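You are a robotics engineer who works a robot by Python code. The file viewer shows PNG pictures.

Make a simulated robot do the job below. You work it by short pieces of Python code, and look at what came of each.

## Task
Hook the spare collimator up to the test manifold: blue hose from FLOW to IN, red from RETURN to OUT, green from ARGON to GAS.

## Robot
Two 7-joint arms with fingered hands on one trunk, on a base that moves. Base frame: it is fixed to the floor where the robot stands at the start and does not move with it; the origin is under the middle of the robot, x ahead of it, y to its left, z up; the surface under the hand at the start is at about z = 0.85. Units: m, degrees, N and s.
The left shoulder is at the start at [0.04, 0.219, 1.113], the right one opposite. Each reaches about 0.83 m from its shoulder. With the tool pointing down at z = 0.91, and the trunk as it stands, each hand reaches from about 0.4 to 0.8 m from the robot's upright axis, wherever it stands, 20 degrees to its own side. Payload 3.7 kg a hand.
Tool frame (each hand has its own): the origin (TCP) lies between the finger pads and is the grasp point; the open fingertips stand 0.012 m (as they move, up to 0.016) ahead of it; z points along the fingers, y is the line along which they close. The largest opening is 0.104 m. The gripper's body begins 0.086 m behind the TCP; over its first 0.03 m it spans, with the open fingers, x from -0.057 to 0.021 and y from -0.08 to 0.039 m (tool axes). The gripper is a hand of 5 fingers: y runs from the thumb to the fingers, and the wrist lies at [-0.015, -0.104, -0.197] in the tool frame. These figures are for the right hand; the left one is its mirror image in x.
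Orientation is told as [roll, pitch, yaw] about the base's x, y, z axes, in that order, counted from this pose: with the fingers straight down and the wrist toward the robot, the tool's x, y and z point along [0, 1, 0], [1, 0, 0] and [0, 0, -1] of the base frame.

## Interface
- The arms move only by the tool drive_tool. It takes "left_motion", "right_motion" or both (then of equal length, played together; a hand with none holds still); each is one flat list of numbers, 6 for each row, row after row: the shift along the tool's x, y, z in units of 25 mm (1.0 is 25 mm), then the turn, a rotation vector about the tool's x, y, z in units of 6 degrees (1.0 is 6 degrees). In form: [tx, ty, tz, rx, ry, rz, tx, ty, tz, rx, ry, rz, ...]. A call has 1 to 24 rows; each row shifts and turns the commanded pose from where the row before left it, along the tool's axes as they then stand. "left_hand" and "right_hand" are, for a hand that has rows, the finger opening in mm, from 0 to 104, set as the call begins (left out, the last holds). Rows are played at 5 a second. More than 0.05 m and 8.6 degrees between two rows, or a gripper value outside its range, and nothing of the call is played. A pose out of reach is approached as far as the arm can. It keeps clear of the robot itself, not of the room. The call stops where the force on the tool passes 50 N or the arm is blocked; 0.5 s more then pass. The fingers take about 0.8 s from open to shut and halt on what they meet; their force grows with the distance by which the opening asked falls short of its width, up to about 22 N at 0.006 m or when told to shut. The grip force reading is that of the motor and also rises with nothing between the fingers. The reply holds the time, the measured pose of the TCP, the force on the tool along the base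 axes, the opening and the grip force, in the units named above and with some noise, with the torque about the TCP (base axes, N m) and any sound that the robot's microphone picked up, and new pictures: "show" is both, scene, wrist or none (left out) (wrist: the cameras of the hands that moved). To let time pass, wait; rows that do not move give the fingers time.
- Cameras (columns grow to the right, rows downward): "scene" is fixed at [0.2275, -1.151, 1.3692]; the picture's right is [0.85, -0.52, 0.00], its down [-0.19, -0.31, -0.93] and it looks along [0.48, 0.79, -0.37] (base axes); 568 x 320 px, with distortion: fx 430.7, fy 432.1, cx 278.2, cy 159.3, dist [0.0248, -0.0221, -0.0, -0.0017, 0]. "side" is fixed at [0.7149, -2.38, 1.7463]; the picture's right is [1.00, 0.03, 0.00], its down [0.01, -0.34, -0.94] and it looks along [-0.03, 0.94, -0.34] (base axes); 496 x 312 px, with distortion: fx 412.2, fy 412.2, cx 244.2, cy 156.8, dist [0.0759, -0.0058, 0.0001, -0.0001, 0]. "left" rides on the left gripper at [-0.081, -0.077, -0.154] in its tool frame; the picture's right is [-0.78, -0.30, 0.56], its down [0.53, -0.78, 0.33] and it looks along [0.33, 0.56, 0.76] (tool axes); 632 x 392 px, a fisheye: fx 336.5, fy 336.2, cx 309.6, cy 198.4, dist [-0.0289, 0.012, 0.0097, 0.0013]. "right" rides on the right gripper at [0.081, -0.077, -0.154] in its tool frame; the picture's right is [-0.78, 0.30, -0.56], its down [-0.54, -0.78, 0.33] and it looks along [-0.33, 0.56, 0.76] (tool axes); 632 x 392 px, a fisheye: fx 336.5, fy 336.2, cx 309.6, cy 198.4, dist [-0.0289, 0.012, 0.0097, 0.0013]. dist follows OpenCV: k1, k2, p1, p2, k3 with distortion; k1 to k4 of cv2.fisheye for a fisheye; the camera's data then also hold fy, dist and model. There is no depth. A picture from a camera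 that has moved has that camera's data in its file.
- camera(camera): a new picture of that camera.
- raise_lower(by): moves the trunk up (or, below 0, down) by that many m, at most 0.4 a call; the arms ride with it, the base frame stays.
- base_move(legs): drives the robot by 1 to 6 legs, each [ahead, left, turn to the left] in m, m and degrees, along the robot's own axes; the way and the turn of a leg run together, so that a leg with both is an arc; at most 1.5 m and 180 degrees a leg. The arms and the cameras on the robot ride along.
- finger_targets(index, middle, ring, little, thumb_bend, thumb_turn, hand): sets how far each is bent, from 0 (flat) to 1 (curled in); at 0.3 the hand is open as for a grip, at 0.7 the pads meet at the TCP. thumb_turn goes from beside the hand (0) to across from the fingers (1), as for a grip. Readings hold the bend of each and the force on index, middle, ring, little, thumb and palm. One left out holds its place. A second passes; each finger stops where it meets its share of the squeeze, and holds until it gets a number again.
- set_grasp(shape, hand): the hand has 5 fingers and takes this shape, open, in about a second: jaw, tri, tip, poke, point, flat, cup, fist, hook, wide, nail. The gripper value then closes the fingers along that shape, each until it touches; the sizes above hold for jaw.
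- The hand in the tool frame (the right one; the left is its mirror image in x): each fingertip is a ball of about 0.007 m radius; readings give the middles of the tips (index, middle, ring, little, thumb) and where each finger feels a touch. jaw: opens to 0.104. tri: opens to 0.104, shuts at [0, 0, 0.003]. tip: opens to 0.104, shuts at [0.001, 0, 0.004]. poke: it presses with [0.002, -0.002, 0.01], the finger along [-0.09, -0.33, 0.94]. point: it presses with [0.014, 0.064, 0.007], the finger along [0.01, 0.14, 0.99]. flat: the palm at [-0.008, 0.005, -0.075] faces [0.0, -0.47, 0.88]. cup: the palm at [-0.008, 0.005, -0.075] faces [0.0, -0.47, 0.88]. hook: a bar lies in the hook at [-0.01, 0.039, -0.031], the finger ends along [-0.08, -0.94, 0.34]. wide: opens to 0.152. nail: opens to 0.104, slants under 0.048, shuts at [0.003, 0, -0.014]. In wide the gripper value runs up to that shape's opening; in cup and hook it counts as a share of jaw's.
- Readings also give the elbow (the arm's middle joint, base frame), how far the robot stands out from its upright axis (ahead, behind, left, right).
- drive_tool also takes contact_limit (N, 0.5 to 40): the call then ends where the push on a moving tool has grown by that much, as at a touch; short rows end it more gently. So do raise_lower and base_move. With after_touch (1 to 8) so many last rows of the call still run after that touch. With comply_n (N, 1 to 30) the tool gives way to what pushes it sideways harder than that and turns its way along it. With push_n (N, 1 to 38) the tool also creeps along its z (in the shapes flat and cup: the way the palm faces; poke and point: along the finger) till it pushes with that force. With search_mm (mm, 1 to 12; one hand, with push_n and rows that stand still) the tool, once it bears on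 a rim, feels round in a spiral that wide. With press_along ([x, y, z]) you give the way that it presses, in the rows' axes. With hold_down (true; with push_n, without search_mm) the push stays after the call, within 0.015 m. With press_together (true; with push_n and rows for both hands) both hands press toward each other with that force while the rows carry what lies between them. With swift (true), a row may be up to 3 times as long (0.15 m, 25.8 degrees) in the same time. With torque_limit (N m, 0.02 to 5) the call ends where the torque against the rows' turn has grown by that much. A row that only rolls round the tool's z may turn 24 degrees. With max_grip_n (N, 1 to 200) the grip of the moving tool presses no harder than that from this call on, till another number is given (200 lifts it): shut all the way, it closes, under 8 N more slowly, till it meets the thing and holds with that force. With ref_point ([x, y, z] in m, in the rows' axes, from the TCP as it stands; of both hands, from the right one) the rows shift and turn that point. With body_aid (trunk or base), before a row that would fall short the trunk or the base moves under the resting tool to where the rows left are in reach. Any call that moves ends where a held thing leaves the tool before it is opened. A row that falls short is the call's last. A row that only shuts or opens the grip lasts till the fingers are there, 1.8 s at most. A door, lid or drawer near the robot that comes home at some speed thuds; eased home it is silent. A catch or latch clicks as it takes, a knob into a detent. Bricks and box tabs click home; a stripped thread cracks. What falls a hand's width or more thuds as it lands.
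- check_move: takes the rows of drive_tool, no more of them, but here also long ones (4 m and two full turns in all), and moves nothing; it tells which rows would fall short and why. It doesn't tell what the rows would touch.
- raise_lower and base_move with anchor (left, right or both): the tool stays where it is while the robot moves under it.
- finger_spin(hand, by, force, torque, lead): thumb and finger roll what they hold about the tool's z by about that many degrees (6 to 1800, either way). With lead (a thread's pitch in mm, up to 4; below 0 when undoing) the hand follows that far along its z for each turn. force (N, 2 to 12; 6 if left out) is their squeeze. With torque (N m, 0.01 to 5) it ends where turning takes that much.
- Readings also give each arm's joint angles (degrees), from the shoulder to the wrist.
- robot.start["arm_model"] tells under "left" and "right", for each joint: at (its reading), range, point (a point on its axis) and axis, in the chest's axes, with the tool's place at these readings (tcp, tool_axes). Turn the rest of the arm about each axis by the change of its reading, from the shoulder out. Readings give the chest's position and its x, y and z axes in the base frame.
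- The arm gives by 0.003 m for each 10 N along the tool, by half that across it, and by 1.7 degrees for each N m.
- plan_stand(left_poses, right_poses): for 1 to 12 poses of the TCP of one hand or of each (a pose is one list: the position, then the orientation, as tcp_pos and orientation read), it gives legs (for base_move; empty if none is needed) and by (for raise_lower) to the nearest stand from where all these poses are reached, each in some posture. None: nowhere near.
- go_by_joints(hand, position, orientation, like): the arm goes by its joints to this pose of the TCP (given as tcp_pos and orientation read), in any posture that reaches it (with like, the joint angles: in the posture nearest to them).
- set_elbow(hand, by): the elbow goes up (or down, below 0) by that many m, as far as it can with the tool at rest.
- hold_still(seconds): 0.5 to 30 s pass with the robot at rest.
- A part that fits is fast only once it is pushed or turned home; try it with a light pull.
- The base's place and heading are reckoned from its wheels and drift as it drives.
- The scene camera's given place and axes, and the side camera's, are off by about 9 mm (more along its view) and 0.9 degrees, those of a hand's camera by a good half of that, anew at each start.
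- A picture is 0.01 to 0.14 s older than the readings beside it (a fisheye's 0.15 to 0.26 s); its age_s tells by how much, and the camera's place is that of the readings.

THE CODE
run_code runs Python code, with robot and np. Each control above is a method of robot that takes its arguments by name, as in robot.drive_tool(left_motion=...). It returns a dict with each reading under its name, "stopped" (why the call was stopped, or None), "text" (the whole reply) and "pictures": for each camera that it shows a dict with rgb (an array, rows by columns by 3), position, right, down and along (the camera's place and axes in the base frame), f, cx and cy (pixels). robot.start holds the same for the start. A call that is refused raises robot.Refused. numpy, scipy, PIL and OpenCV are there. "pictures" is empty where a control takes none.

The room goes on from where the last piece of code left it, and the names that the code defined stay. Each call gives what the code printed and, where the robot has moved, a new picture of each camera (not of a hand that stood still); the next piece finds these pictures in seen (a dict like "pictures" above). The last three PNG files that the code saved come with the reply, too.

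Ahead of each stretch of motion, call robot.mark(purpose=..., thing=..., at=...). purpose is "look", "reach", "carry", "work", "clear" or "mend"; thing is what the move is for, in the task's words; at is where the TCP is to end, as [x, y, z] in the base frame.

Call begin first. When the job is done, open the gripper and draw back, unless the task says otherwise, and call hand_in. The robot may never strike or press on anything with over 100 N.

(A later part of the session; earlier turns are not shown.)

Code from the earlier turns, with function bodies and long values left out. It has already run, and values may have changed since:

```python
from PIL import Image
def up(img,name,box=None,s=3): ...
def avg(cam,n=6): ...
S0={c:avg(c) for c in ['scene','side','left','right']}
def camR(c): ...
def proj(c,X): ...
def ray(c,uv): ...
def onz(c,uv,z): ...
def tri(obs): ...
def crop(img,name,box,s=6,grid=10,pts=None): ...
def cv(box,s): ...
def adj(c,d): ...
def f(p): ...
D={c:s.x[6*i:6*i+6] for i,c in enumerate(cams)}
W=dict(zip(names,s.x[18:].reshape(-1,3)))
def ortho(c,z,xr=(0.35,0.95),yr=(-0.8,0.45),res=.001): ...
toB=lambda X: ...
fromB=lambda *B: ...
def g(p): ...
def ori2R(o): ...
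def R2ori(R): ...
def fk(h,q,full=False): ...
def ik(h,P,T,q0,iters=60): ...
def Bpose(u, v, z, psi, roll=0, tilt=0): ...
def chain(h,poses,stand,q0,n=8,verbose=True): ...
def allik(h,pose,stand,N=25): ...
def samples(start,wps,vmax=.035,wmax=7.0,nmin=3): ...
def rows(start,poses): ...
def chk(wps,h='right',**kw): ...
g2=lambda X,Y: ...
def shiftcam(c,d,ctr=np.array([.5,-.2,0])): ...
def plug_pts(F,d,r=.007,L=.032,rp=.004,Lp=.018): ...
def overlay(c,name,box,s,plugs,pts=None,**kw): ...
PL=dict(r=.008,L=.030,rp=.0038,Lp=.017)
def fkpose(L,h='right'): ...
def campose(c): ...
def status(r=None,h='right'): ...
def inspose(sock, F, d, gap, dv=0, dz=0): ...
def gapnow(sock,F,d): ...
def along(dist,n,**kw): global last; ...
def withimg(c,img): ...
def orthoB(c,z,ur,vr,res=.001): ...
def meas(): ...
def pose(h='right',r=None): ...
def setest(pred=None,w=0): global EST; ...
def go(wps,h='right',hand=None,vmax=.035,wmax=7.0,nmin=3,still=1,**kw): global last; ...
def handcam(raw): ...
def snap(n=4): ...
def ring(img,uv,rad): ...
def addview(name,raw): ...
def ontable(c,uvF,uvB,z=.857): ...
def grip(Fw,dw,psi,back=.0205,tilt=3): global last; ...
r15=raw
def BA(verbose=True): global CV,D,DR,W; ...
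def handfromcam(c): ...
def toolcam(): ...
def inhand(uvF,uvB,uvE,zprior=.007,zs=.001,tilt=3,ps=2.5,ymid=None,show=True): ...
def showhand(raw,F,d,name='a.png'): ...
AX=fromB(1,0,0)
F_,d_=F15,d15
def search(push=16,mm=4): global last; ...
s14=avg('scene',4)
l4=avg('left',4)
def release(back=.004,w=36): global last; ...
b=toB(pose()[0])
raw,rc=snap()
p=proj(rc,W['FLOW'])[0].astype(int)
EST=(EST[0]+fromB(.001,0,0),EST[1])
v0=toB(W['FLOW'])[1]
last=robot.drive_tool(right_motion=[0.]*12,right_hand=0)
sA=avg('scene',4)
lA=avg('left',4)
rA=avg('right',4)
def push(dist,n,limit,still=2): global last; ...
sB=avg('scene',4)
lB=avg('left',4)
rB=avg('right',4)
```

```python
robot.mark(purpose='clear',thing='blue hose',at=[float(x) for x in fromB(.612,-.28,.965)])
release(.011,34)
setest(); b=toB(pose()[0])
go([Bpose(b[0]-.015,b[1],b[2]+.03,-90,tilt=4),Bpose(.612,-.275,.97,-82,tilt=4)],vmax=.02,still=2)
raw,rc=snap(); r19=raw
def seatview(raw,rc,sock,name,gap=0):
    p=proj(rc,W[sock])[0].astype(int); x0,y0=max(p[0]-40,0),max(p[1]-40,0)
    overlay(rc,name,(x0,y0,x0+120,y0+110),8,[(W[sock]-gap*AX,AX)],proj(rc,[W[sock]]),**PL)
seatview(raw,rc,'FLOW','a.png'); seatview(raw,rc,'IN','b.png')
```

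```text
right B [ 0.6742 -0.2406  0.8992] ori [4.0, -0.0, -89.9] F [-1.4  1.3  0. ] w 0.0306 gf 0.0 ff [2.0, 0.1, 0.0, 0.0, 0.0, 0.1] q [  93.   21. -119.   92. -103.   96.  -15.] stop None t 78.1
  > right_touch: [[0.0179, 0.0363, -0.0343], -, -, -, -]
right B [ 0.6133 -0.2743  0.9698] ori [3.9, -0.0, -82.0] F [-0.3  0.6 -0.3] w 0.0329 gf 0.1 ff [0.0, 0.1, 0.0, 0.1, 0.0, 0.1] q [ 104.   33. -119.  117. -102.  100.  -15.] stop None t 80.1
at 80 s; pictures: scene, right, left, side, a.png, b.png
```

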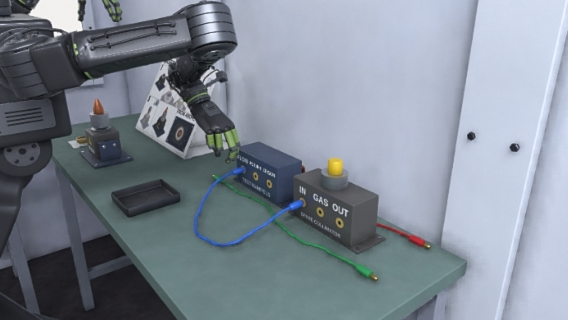

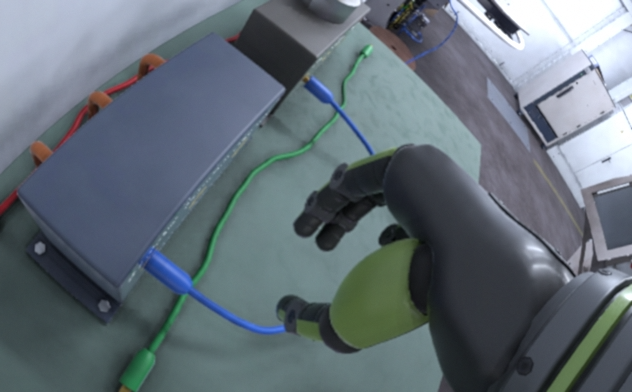

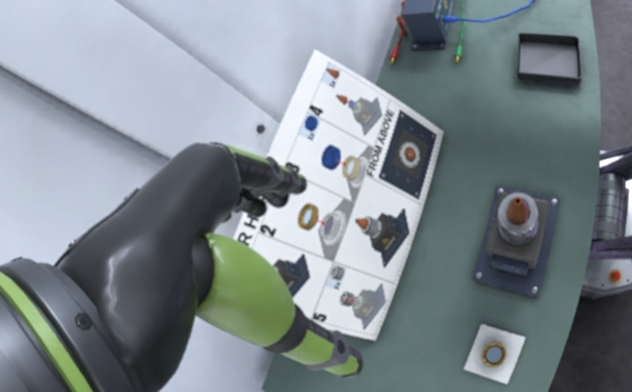

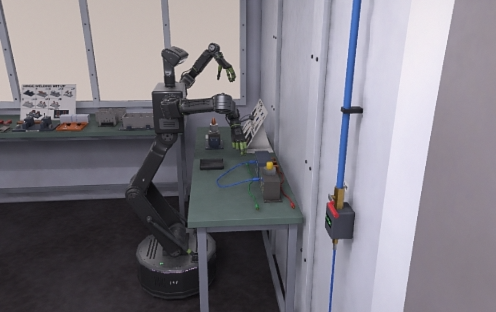

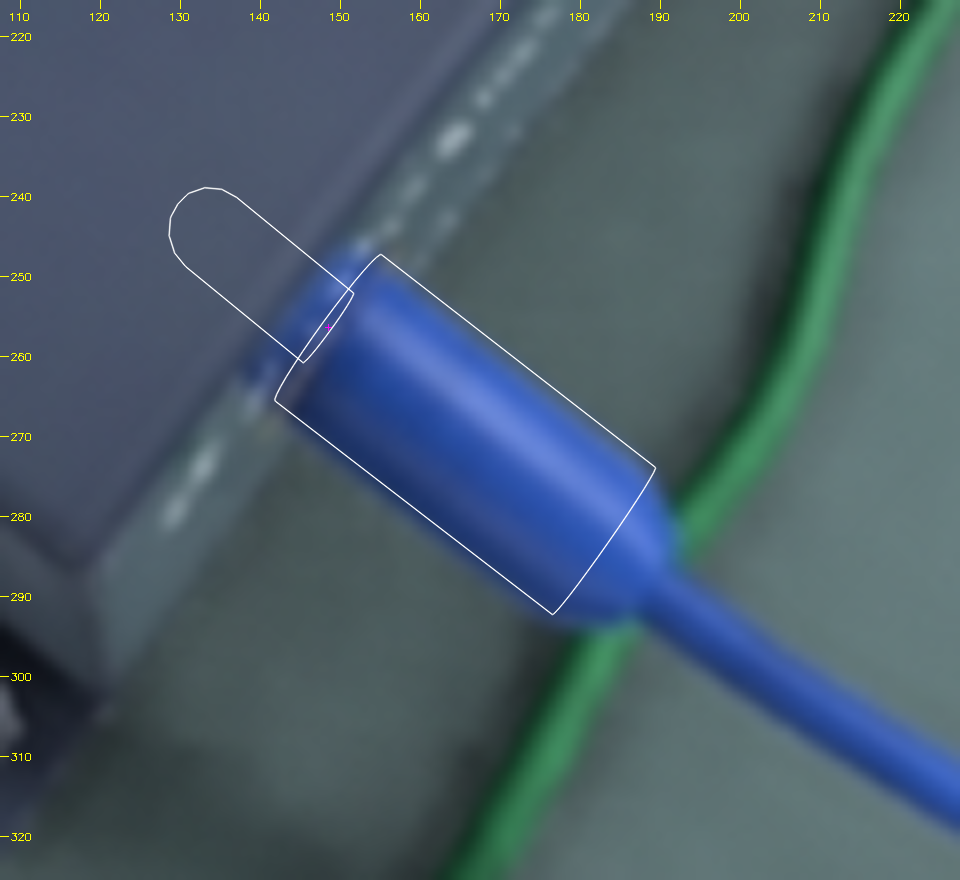

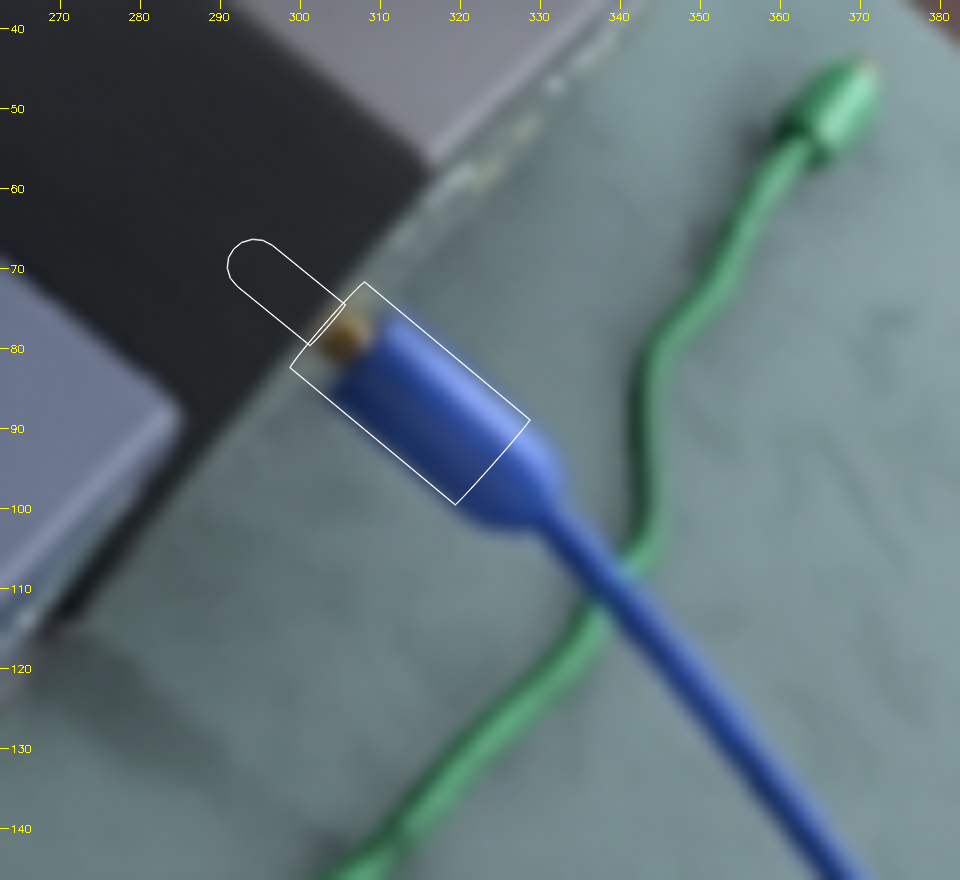

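```python
robot.mark(purpose='mend',thing='blue hose, press home in IN',at=[float(x) for x in fromB(.672,-.4917,.9)])
v0=toB(W['IN'])[1]+.0012
go([Bpose(.635,-.45,.955,-88,tilt=5),Bpose(.662,v0,.925,-90,tilt=5),Bpose(.6665,v0,.9,-90,tilt=5)],vmax=.025,still=0,hand=34)
last=robot.drive_tool(right_motion=[0.]*12,right_hand=0); setest(); status(); print(last['right_fingertips'])
ims=[avg('scene',3)]
push(.011,4,None,2); ims.append(avg('scene',3))
Image.fromarray(np.hstack([crop(x['rgb'],None,(275,185,315,220),15) for x in ims])).save('a.png')
```

```text
right B [ 0.6671 -0.4929  0.8999] ori [4.9, -0.1, -89.9] F [-0.9 -0.6 -0.8] w 0.0329 gf 0.1 ff [0.0, 0.1, 0.0, 0.1, 0.0, 0.0] q [  96.   57. -123.   98. -121.   85.  -40.] stop None t 83.1
right B [ 0.6675 -0.4935  0.8997] ori [4.9, -0.1, -89.8] F [0.6 0.6 1. ] w 0.0078 gf 22.4 ff [9.4, 10.6, 0.0, 0.0, 20.9, 0.0] q [  96.   57. -123.   98. -121.   85.  -40.] stop None t 85.2
  > right_touch: [[0.0081, 0.0067, 0.0034], [-0.0081, 0.0062, 0.0019], -, -, [-0.0003, -0.01, 0.0022]]
[[0.008, 0.0097, 0.0039], [-0.0075, 0.0103, 0.0043], [-0.0249, -0.0071, -0.061], [-0.0352, -0.0079, -0.068], [-0.0003, -0.0142, 0.0035]]
right B [ 0.6686 -0.4951  0.8981] ori [4.3, 0.1, -90.2] F [-14.2   0.6  -0.3] w 0.0074 gf 21.7 ff [10.2, 11.2, 0.0, 0.0, 22.2, 0.1] q [  96.   56. -123.   95. -120.   85.  -41.] stop None t 86.6
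  > right_touch: [[0.0081, 0.004, 0.0031], [-0.0084, 0.007, 0.0025], -, -, [-0.0014, -0.0088, 0.0022]]
[-13.67, -1.11, -0.17] [ 0.0078 -0.021  -0.05  ] [[0.0076, 0.009, 0.0043], [-0.0075, 0.0103, 0.0043], [-0.0259, -0.0038, -0.0663], [-0.037, -0.0054, -0.0695], [-0.0018, -0.0136, 0.003]]
at 87 s; pictures: scene, right, side, a.png
```

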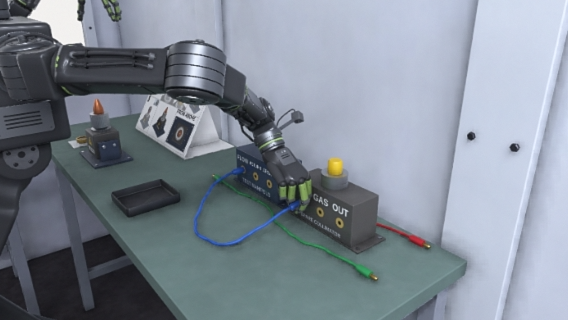

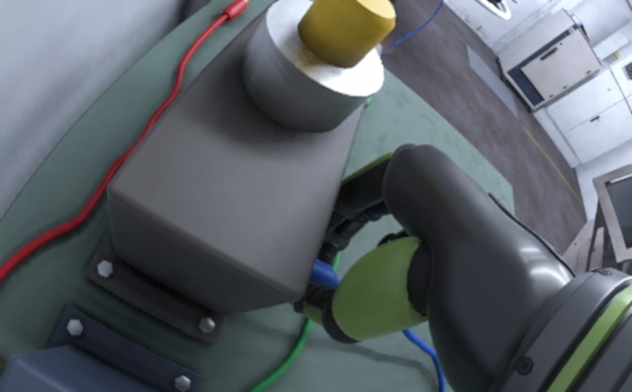

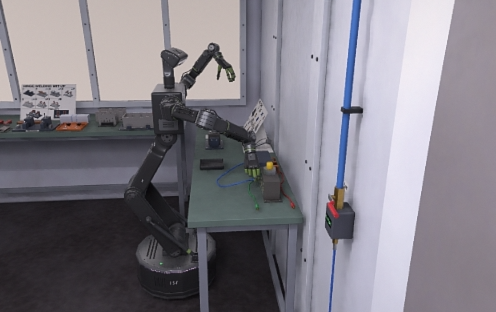

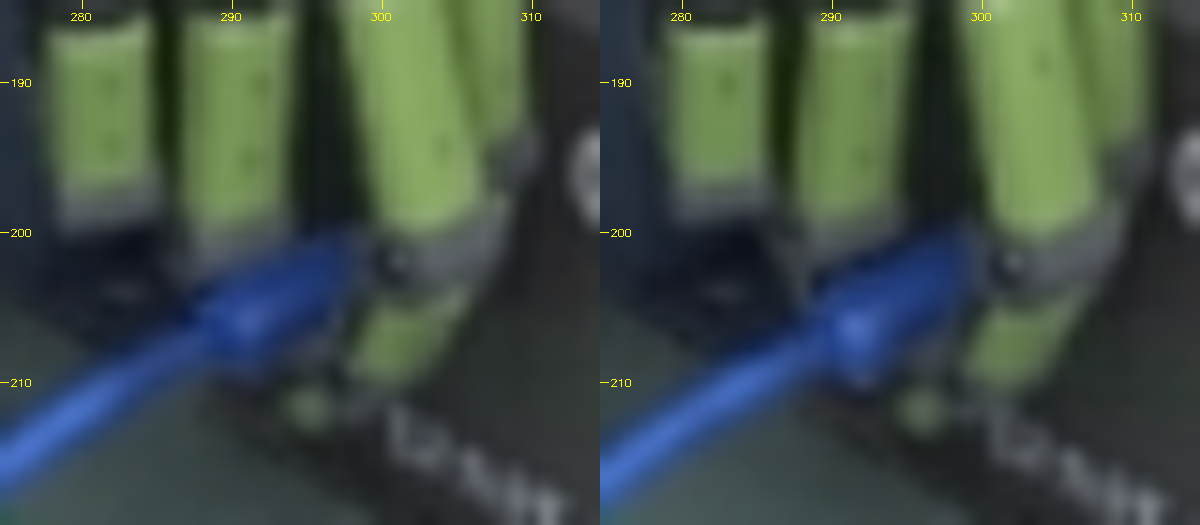

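```python
push(.0055,3,None,2); ims.append(avg('scene',3))
Image.fromarray(np.hstack([crop(x['rgb'],None,(275,185,315,220),12,10,proj(CV['s0'],[W['IN']-.036*AX])) for x in ims])).save('a.png')
```

```text
right B [ 0.6738 -0.4944  0.8992] ori [4.4, 0.1, -90.3] F [-13.8  -0.3   0.9] w 0.0074 gf 21.9 ff [12.2, 10.4, 0.0, 0.0, 21.6, 0.1] q [  96.   56. -123.   94. -120.   85.  -42.] stop None t 87.7
  > right_touch: [[0.0077, 0.0059, 0.0029], [-0.0086, 0.0058, 0.002], -, -, [-0.0018, -0.0089, 0.0021]]
[-13.79, -1.71, 0.4] [ 0.0067 -0.0309 -0.06  ] [[0.0076, 0.009, 0.0043], [-0.0075, 0.0103, 0.0043], [-0.0259, -0.0038, -0.0663], [-0.037, -0.0054, -0.0695], [-0.0018, -0.0136, 0.003]]
at 88 s; pictures: scene, right, side, a.png
```

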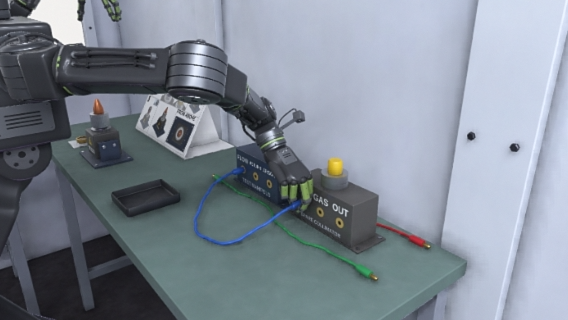

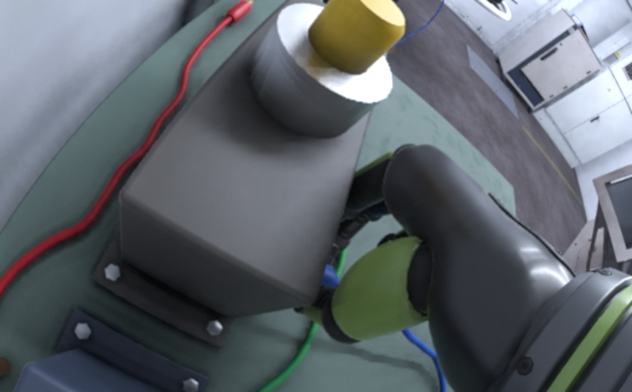

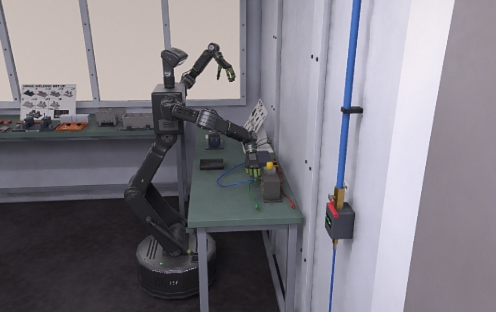

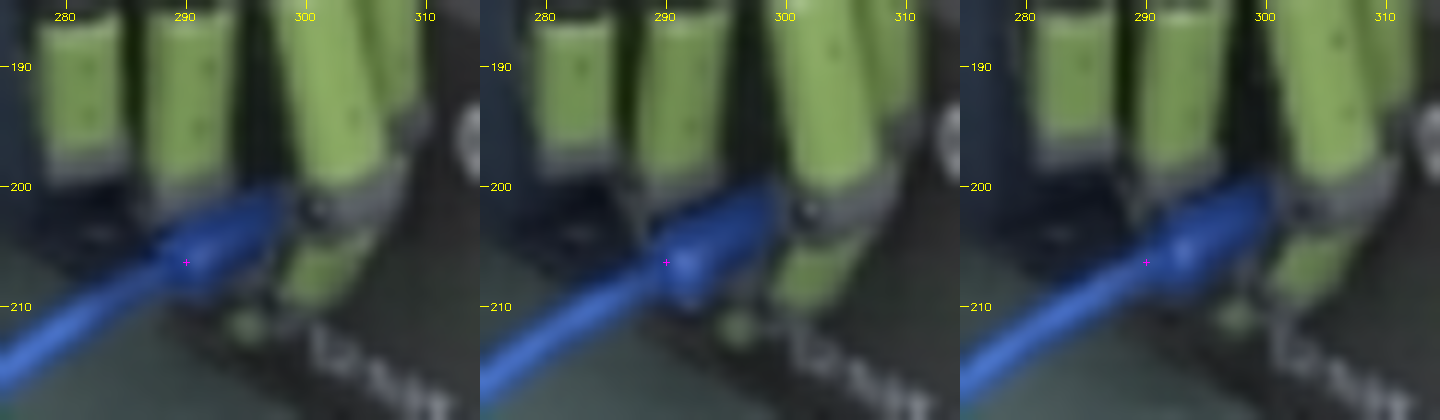

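```python
push(.003,2,None,1)
robot.mark(purpose='clear',thing='blue hose',at=[float(x) for x in fromB(.615,-.46,.975)])
release(.012,34); b=toB(pose()[0])
go([Bpose(b[0]-.015,b[1],b[2]+.03,-90,tilt=4),Bpose(.615,-.46,.975,-76,tilt=4)],vmax=.02,still=2)
raw,rc=snap(); r20=raw; seatview(raw,rc,'IN','a.png')
l5=avg('left',4); lc=adj(l5,D['left'])
Image.fromarray(np.hstack([orthoB(lc,.857,(.72,.92),(-.3,-.1),.00033),orthoB(withimg(CV['l0'],S0['left']),.857,(.72,.92),(-.3,-.1),.00033)])).save('b.png')
Image.fromarray(orthoB(withimg(CV['r15'],r15),.857,(.72,.92),(-.3,-.1),.00033)).save('c.png')
Image.fromarray(orthoB(rc,.857,(.35,.92),(-.85,-.1),.0007)).save('c.png')
```

```text
right B [ 0.6755 -0.494   0.8999] ori [4.3, 0.1, -90.5] F [-18.3   0.9  -0.6] w 0.0074 gf 21.1 ff [14.2, 10.2, 0.0, 0.0, 22.0, 0.1] q [  96.   55. -122.   94. -119.   84.  -42.] stop None t 88.5
  > right_touch: [[0.0078, 0.0051, 0.0028], [-0.0079, 0.006, 0.0023], -, -, [-0.0018, -0.0088, 0.0023]]
None [-0.0007 -0.1005 -0.15  ] [[0.0076, 0.009, 0.0043], [-0.0075, 0.0103, 0.0043], [-0.0259, -0.0038, -0.0663], [-0.037, -0.0054, -0.0695], [-0.0029, -0.0148, 0.0021]]
right B [ 0.6745 -0.4908  0.9012] ori [5.0, 0.1, -89.9] F [-0.4 -0.3  0.3] w 0.0363 gf 0.0 ff [0.7, 0.0, 0.1, 0.0, 0.0, 0.0] q [  96.   56. -122.   96. -120.   85.  -41.] stop None t 89.5
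  > right_touch: [[0.0174, 0.0355, -0.0099], -, -, -, -]
right B [ 0.6143 -0.4606  0.975 ] ori [4.0, -0.2, -76.2] F [ 0.8  0.2 -0.5] w 0.0357 gf 0.1 ff [0.0, 0.0, 0.0, 0.0, 0.0, 0.1] q [ 107.   69. -121.  120. -124.   94.  -50.] stop None t 91.5
at 92 s; pictures: scene, right, side, a.png, b.png, c.png
```

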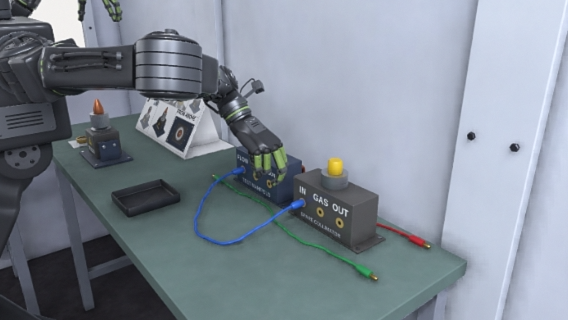

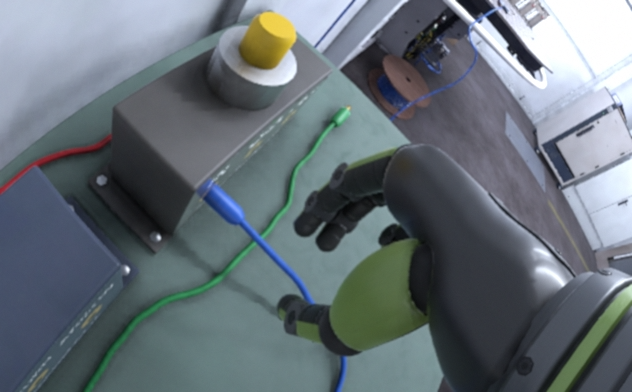

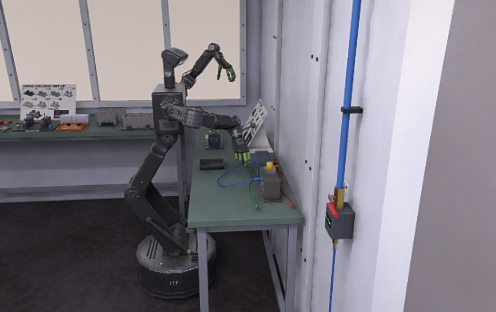

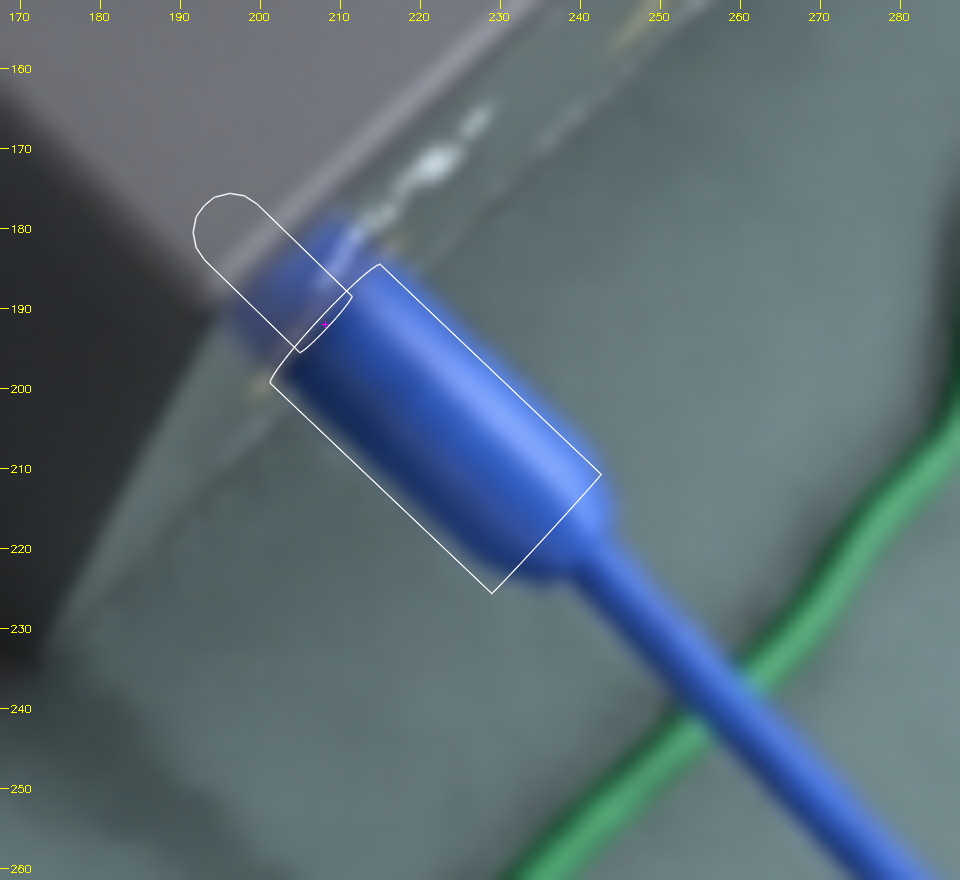

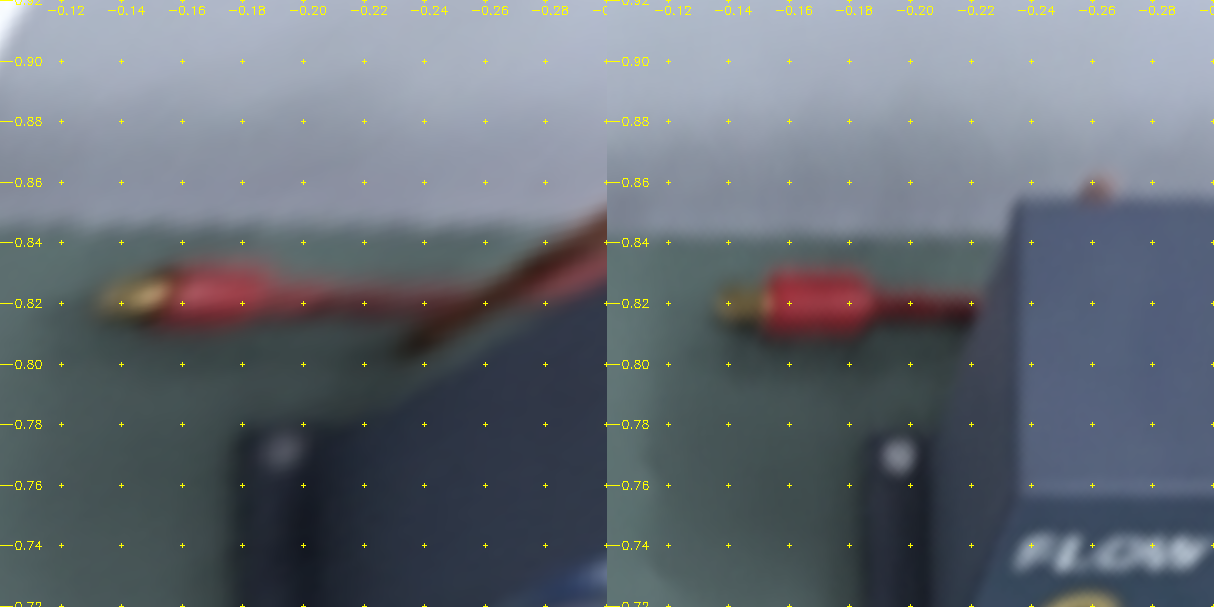

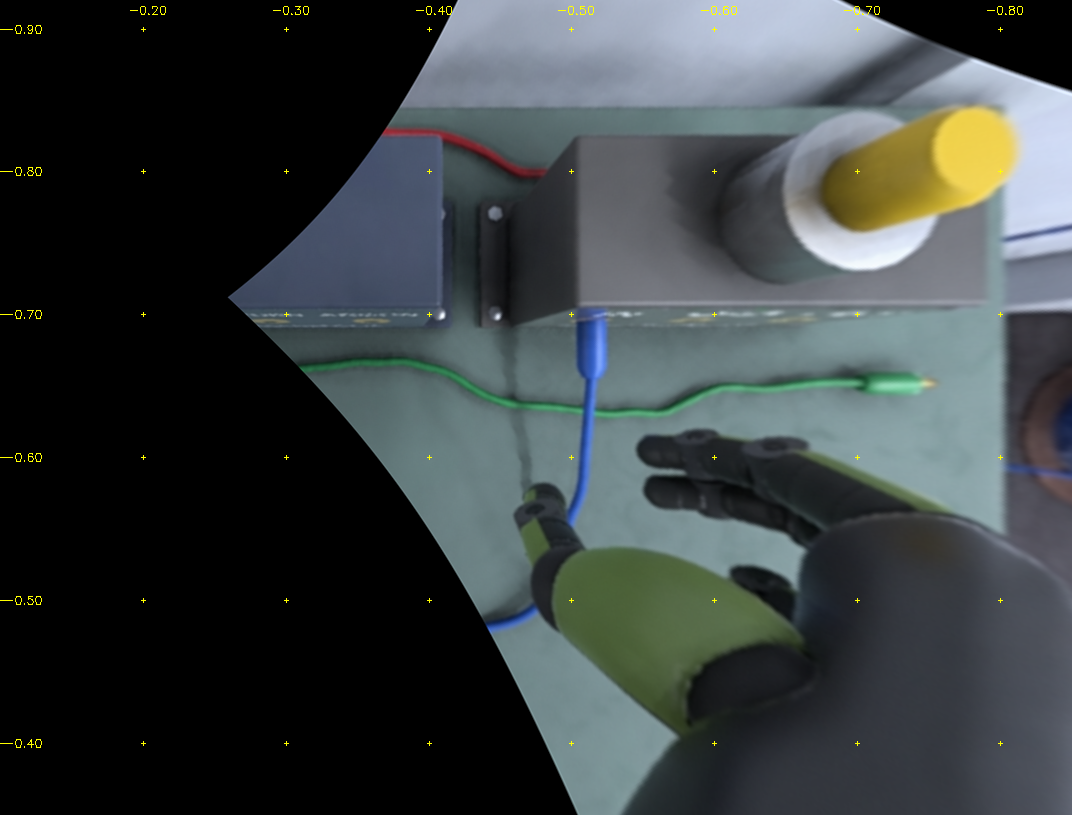

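```python
robot.mark(purpose='reach',thing='red hose, left plug',at=[float(x) for x in fromB(.8195,-.171,.863)])
wp=[Bpose(.68,-.27,1.02,-35,tilt=3),Bpose(.79,-.165,.99,-3,tilt=3),Bpose(.817,-.168,.935,0,tilt=3),Bpose(.8185,-.170,.895,0,tilt=3)]
chk(wp,vmax=.028)
go(wp,vmax=.028,hand=31,still=2)
raw,rc=snap(); r21=raw
overlay(rc,'a.png',(210,200,350,330),9,[(fromB(.8195,-.152,.857),fromB(0,1,0))],**PL)
crop(avg('scene',3)['rgb'],'b.png',(190,60,330,190),8)
crop(avg('side',3)['rgb'],'c.png',(225,100,305,180),12)
```

```text
19 rows
every row is in reach
right fingertips at the last pose, as now bent (base frame): [[0.853, -0.071, 0.891], [0.855, -0.089, 0.89], [0.827, -0.111, 0.949], [0.827, -0.122, 0.955], [0.806, -0.085, 0.892]]
right B [ 0.8172 -0.1697  0.8955] ori [3.2, 0.1, 0.1] F [ 0.3  0.6 -0.1] w 0.0297 gf 0.1 ff [0.0, 0.0, 0.0, 0.0, 0.0, 0.0] q [  90.   25. -115.   78. -123.   46. -104.] stop None t 95.8
at 96 s; pictures: scene, right, side, a.png, b.png, c.png
```

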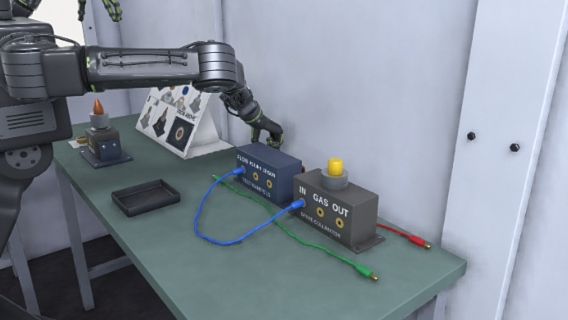

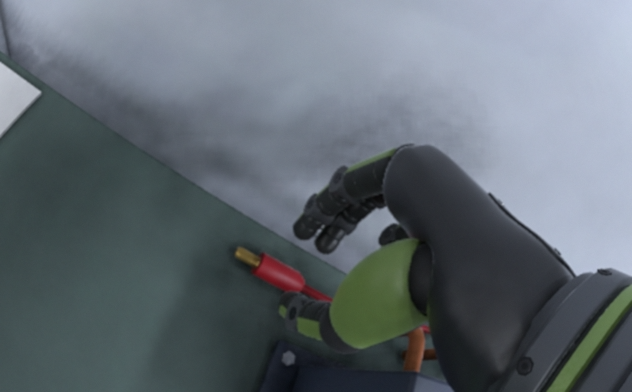

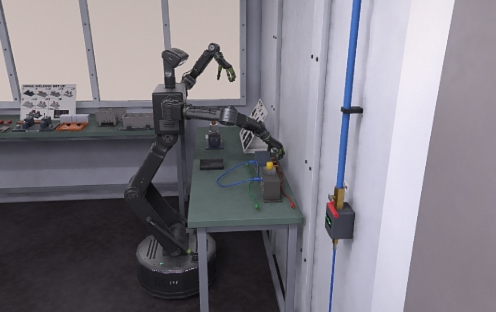

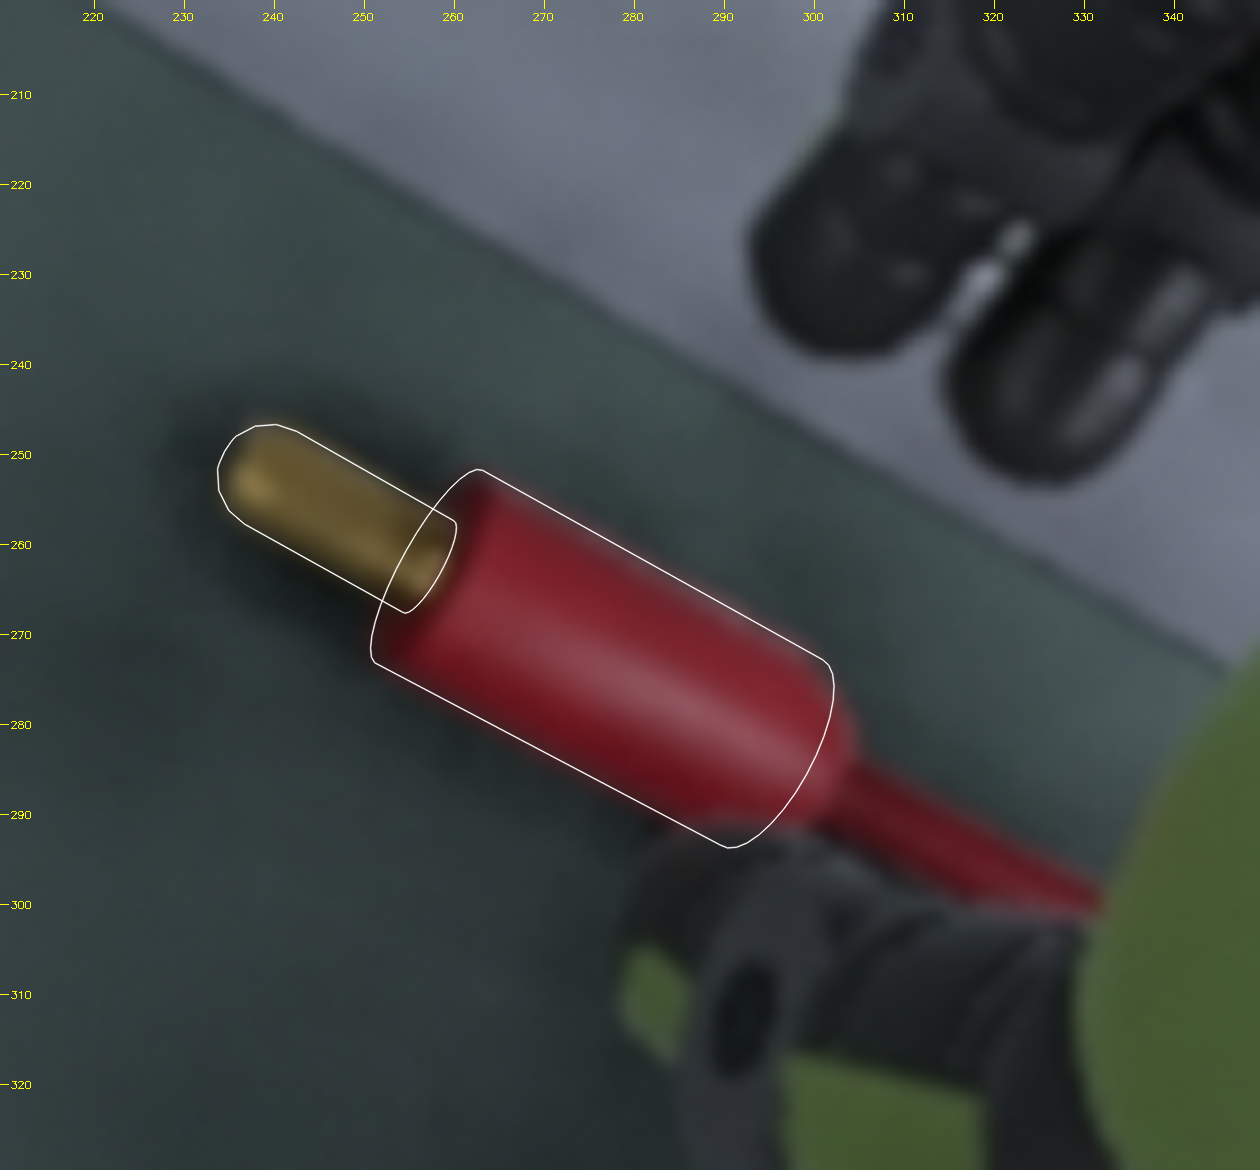

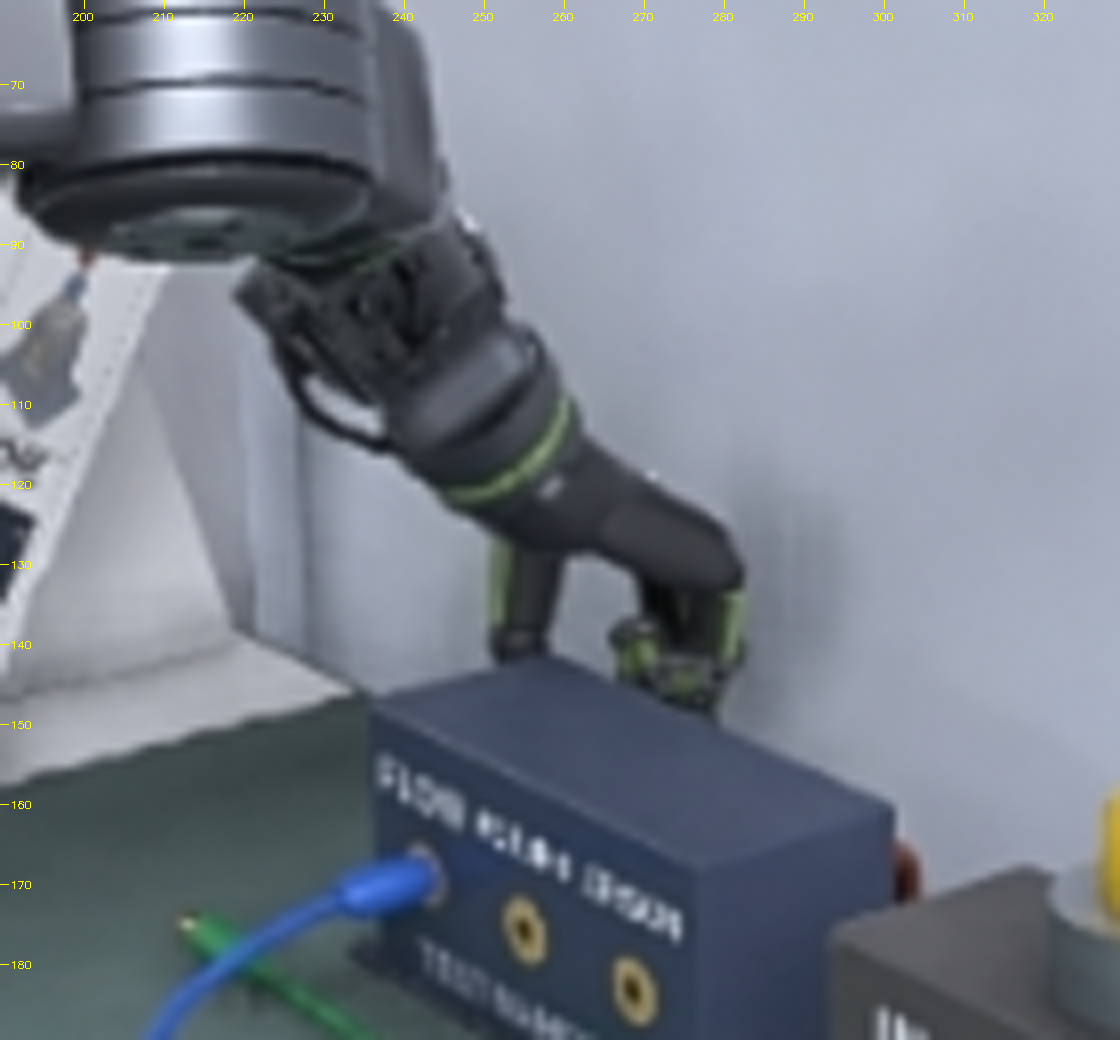

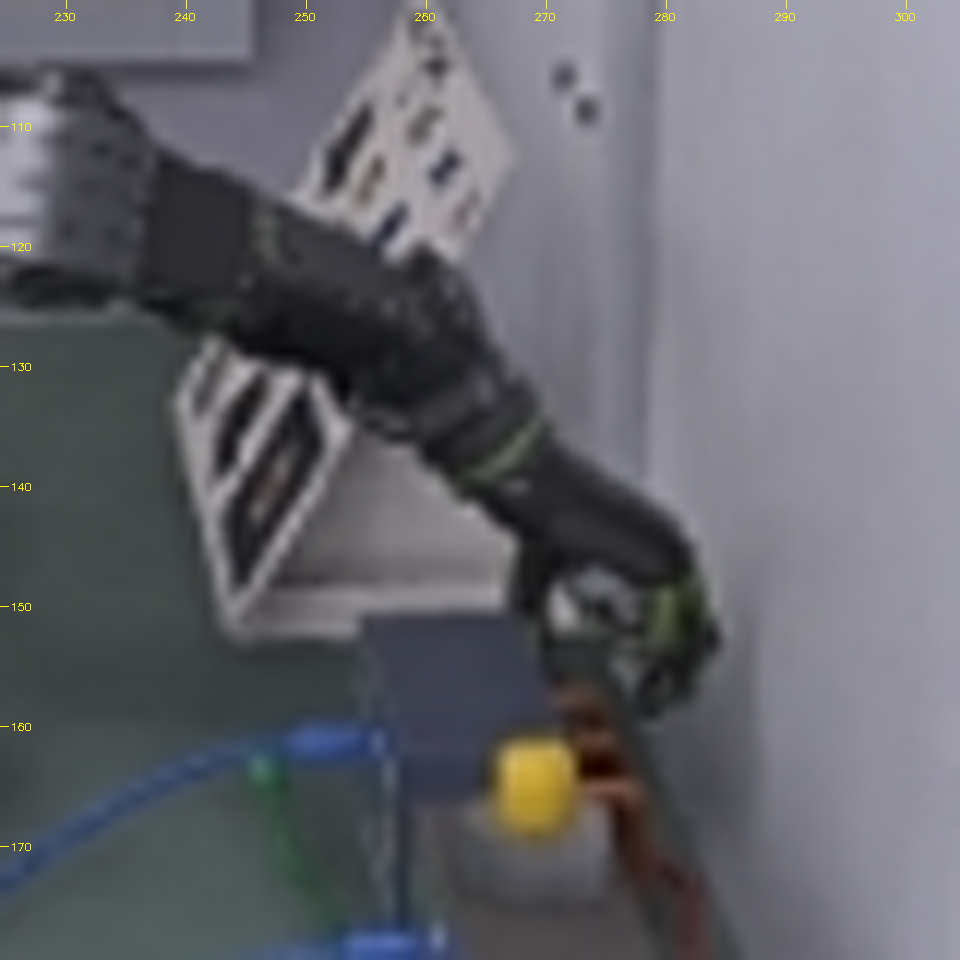

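```python
def grip(Fw,dw,psi,back=.0185,tilt=2.5,extra=.0012):
    global last
    g=toB(Fw-back*dw)
    go([Bpose(g[0],g[1],.876,psi,tilt=tilt),Bpose(g[0],g[1],.858,psi,tilt=tilt)],vmax=.005,contact_limit=2.5,still=0)
    if not last['stopped']: print('no touch'); return
    if pose()[0][2]>.8665: print('early touch'); return
    last=robot.drive_tool(right_motion=[0,0,extra/.025,0,0,0]+[0.]*6,right_hand=0); setest(); status(); print(last['right_fingertips'])
grip(fromB(.8197,-.1522,.857),fromB(0,1,0),0)
raw,rc=snap(); r22=raw; L22=last
crop(raw['rgb'],'a.png',(230,200,370,330),9)
```

```text
right B [ 0.8214 -0.1712  0.8625] ori [2.3, -0.1, 0.1] F [ 0.1 -1.   2.1] w 0.0298 gf 0.0 ff [0.0, 1.4, 0.0, 0.0, 0.0, 0.0] q [  86.   23. -116.   74. -126.   43. -104.] stop stopped in row 10 (right hand): the force on the tool changed by as much as was asked; the commanded pose now lies on the row's line, as far along as the tool got t 98.3
  > right_touch: [-, [-0.0136, 0.0207, 0.0124], -, -, -]
right B [ 0.8203 -0.1709  0.8624] ori [2.3, -0.1, 0.1] F [-0.   0.6  3.6] w 0.012 gf 0.1 ff [1.2, 0.8, 0.1, 0.0, 3.4, 0.0] q [  86.   23. -116.   74. -126.   43. -104.] stop None t 99.2
  > right_touch: [[0.0085, 0.0051, 0.0034], [-0.0109, 0.0086, 0.0086], -, -, [0.0024, -0.0152, 0.0091]]
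[[0.0091, 0.0119, 0.0036], [-0.0088, 0.0129, 0.0039], [-0.0251, -0.0067, -0.0544], [-0.0366, -0.0079, -0.0623], [-0.0006, -0.0171, 0.0033]]
at 99 s; pictures: scene, right, side, a.png
```

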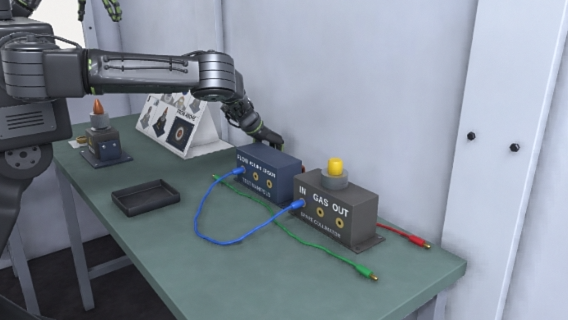

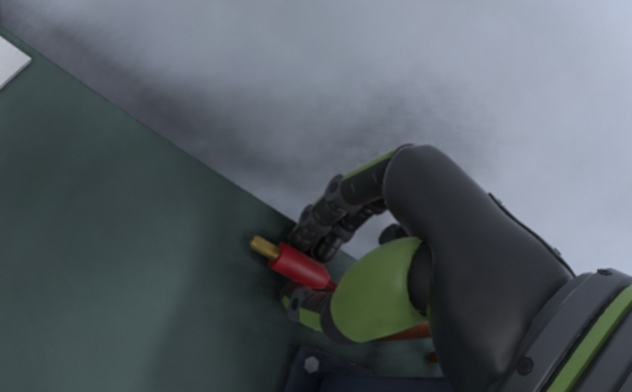

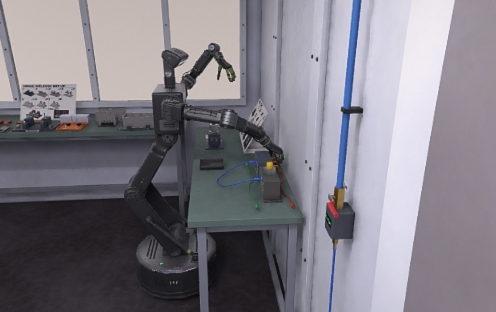

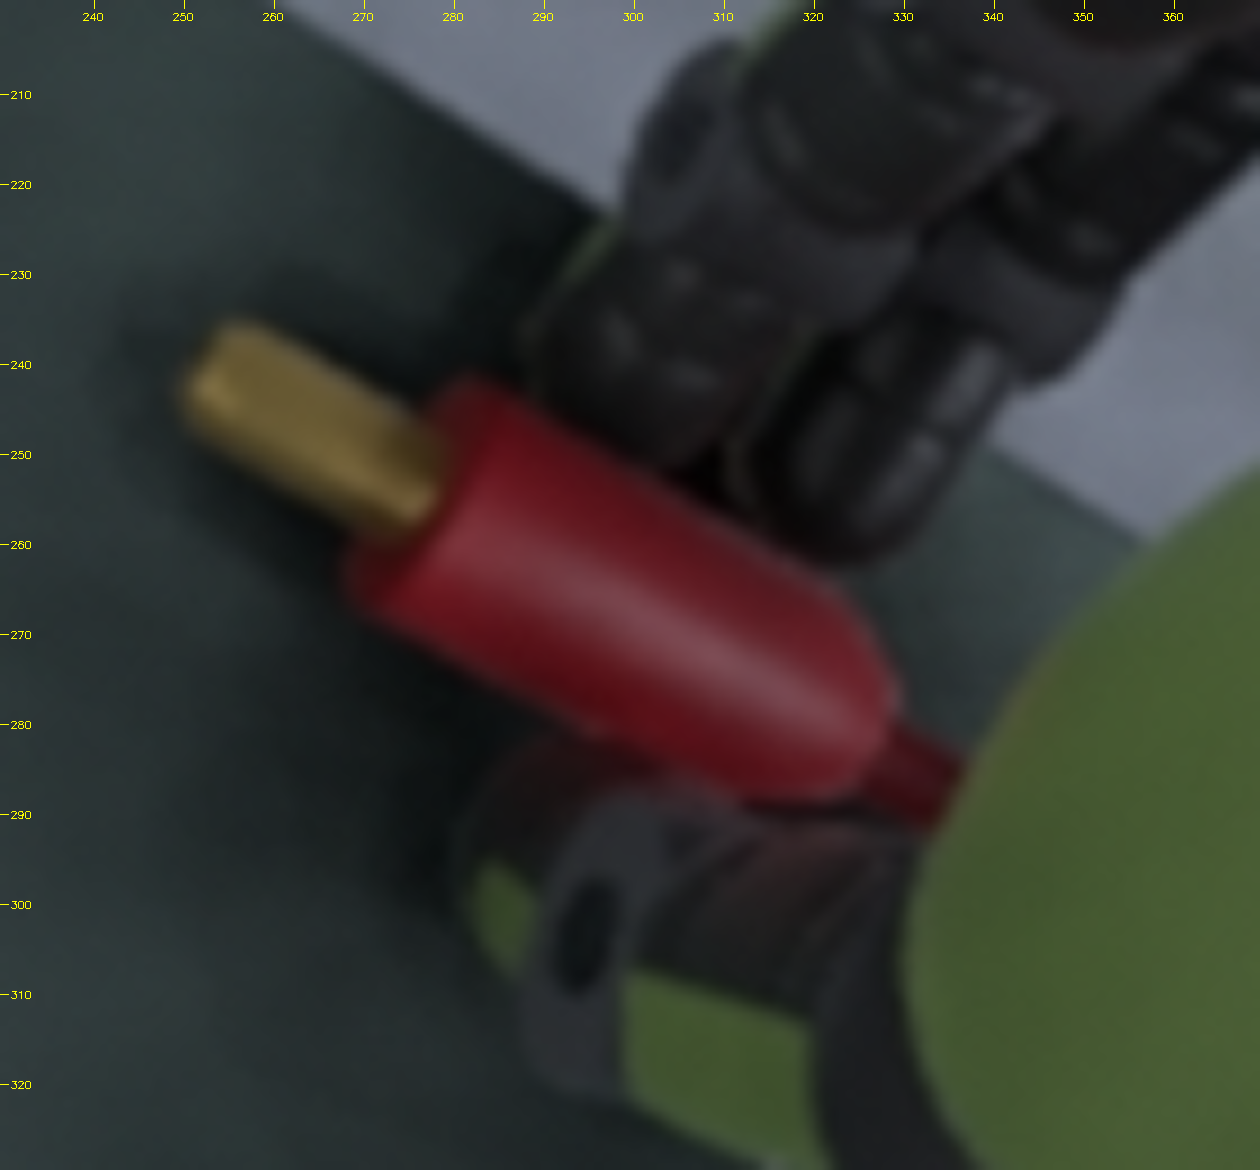

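```python
last=robot.drive_tool(right_motion=[0.]*12,right_hand=0); setest(); status(); print(last['right_fingertips'])
raw,rc=snap(); r22=raw; L22=last
crop(raw['rgb'],'a.png',(230,200,370,330),9)
```

```text
right B [ 0.8207 -0.171   0.8625] ori [2.4, 0.0, 0.1] F [-0.6  0.5  1.9] w 0.0094 gf 22.2 ff [11.2, 9.5, 0.0, 0.1, 22.6, 0.1] q [  86.   23. -116.   74. -126.   43. -104.] stop None t 100.1
  > right_touch: [[0.0089, 0.005, 0.0033], [-0.0087, 0.0066, 0.0032], -, -, [-0.0002, -0.0099, 0.0037]]
[[0.0093, 0.0103, 0.0036], [-0.0096, 0.0114, 0.0028], [-0.0257, -0.0067, -0.0598], [-0.0361, -0.0078, -0.0655], [-0.0003, -0.0141, 0.0032]]
at 100 s; pictures: scene, side, a.png
```

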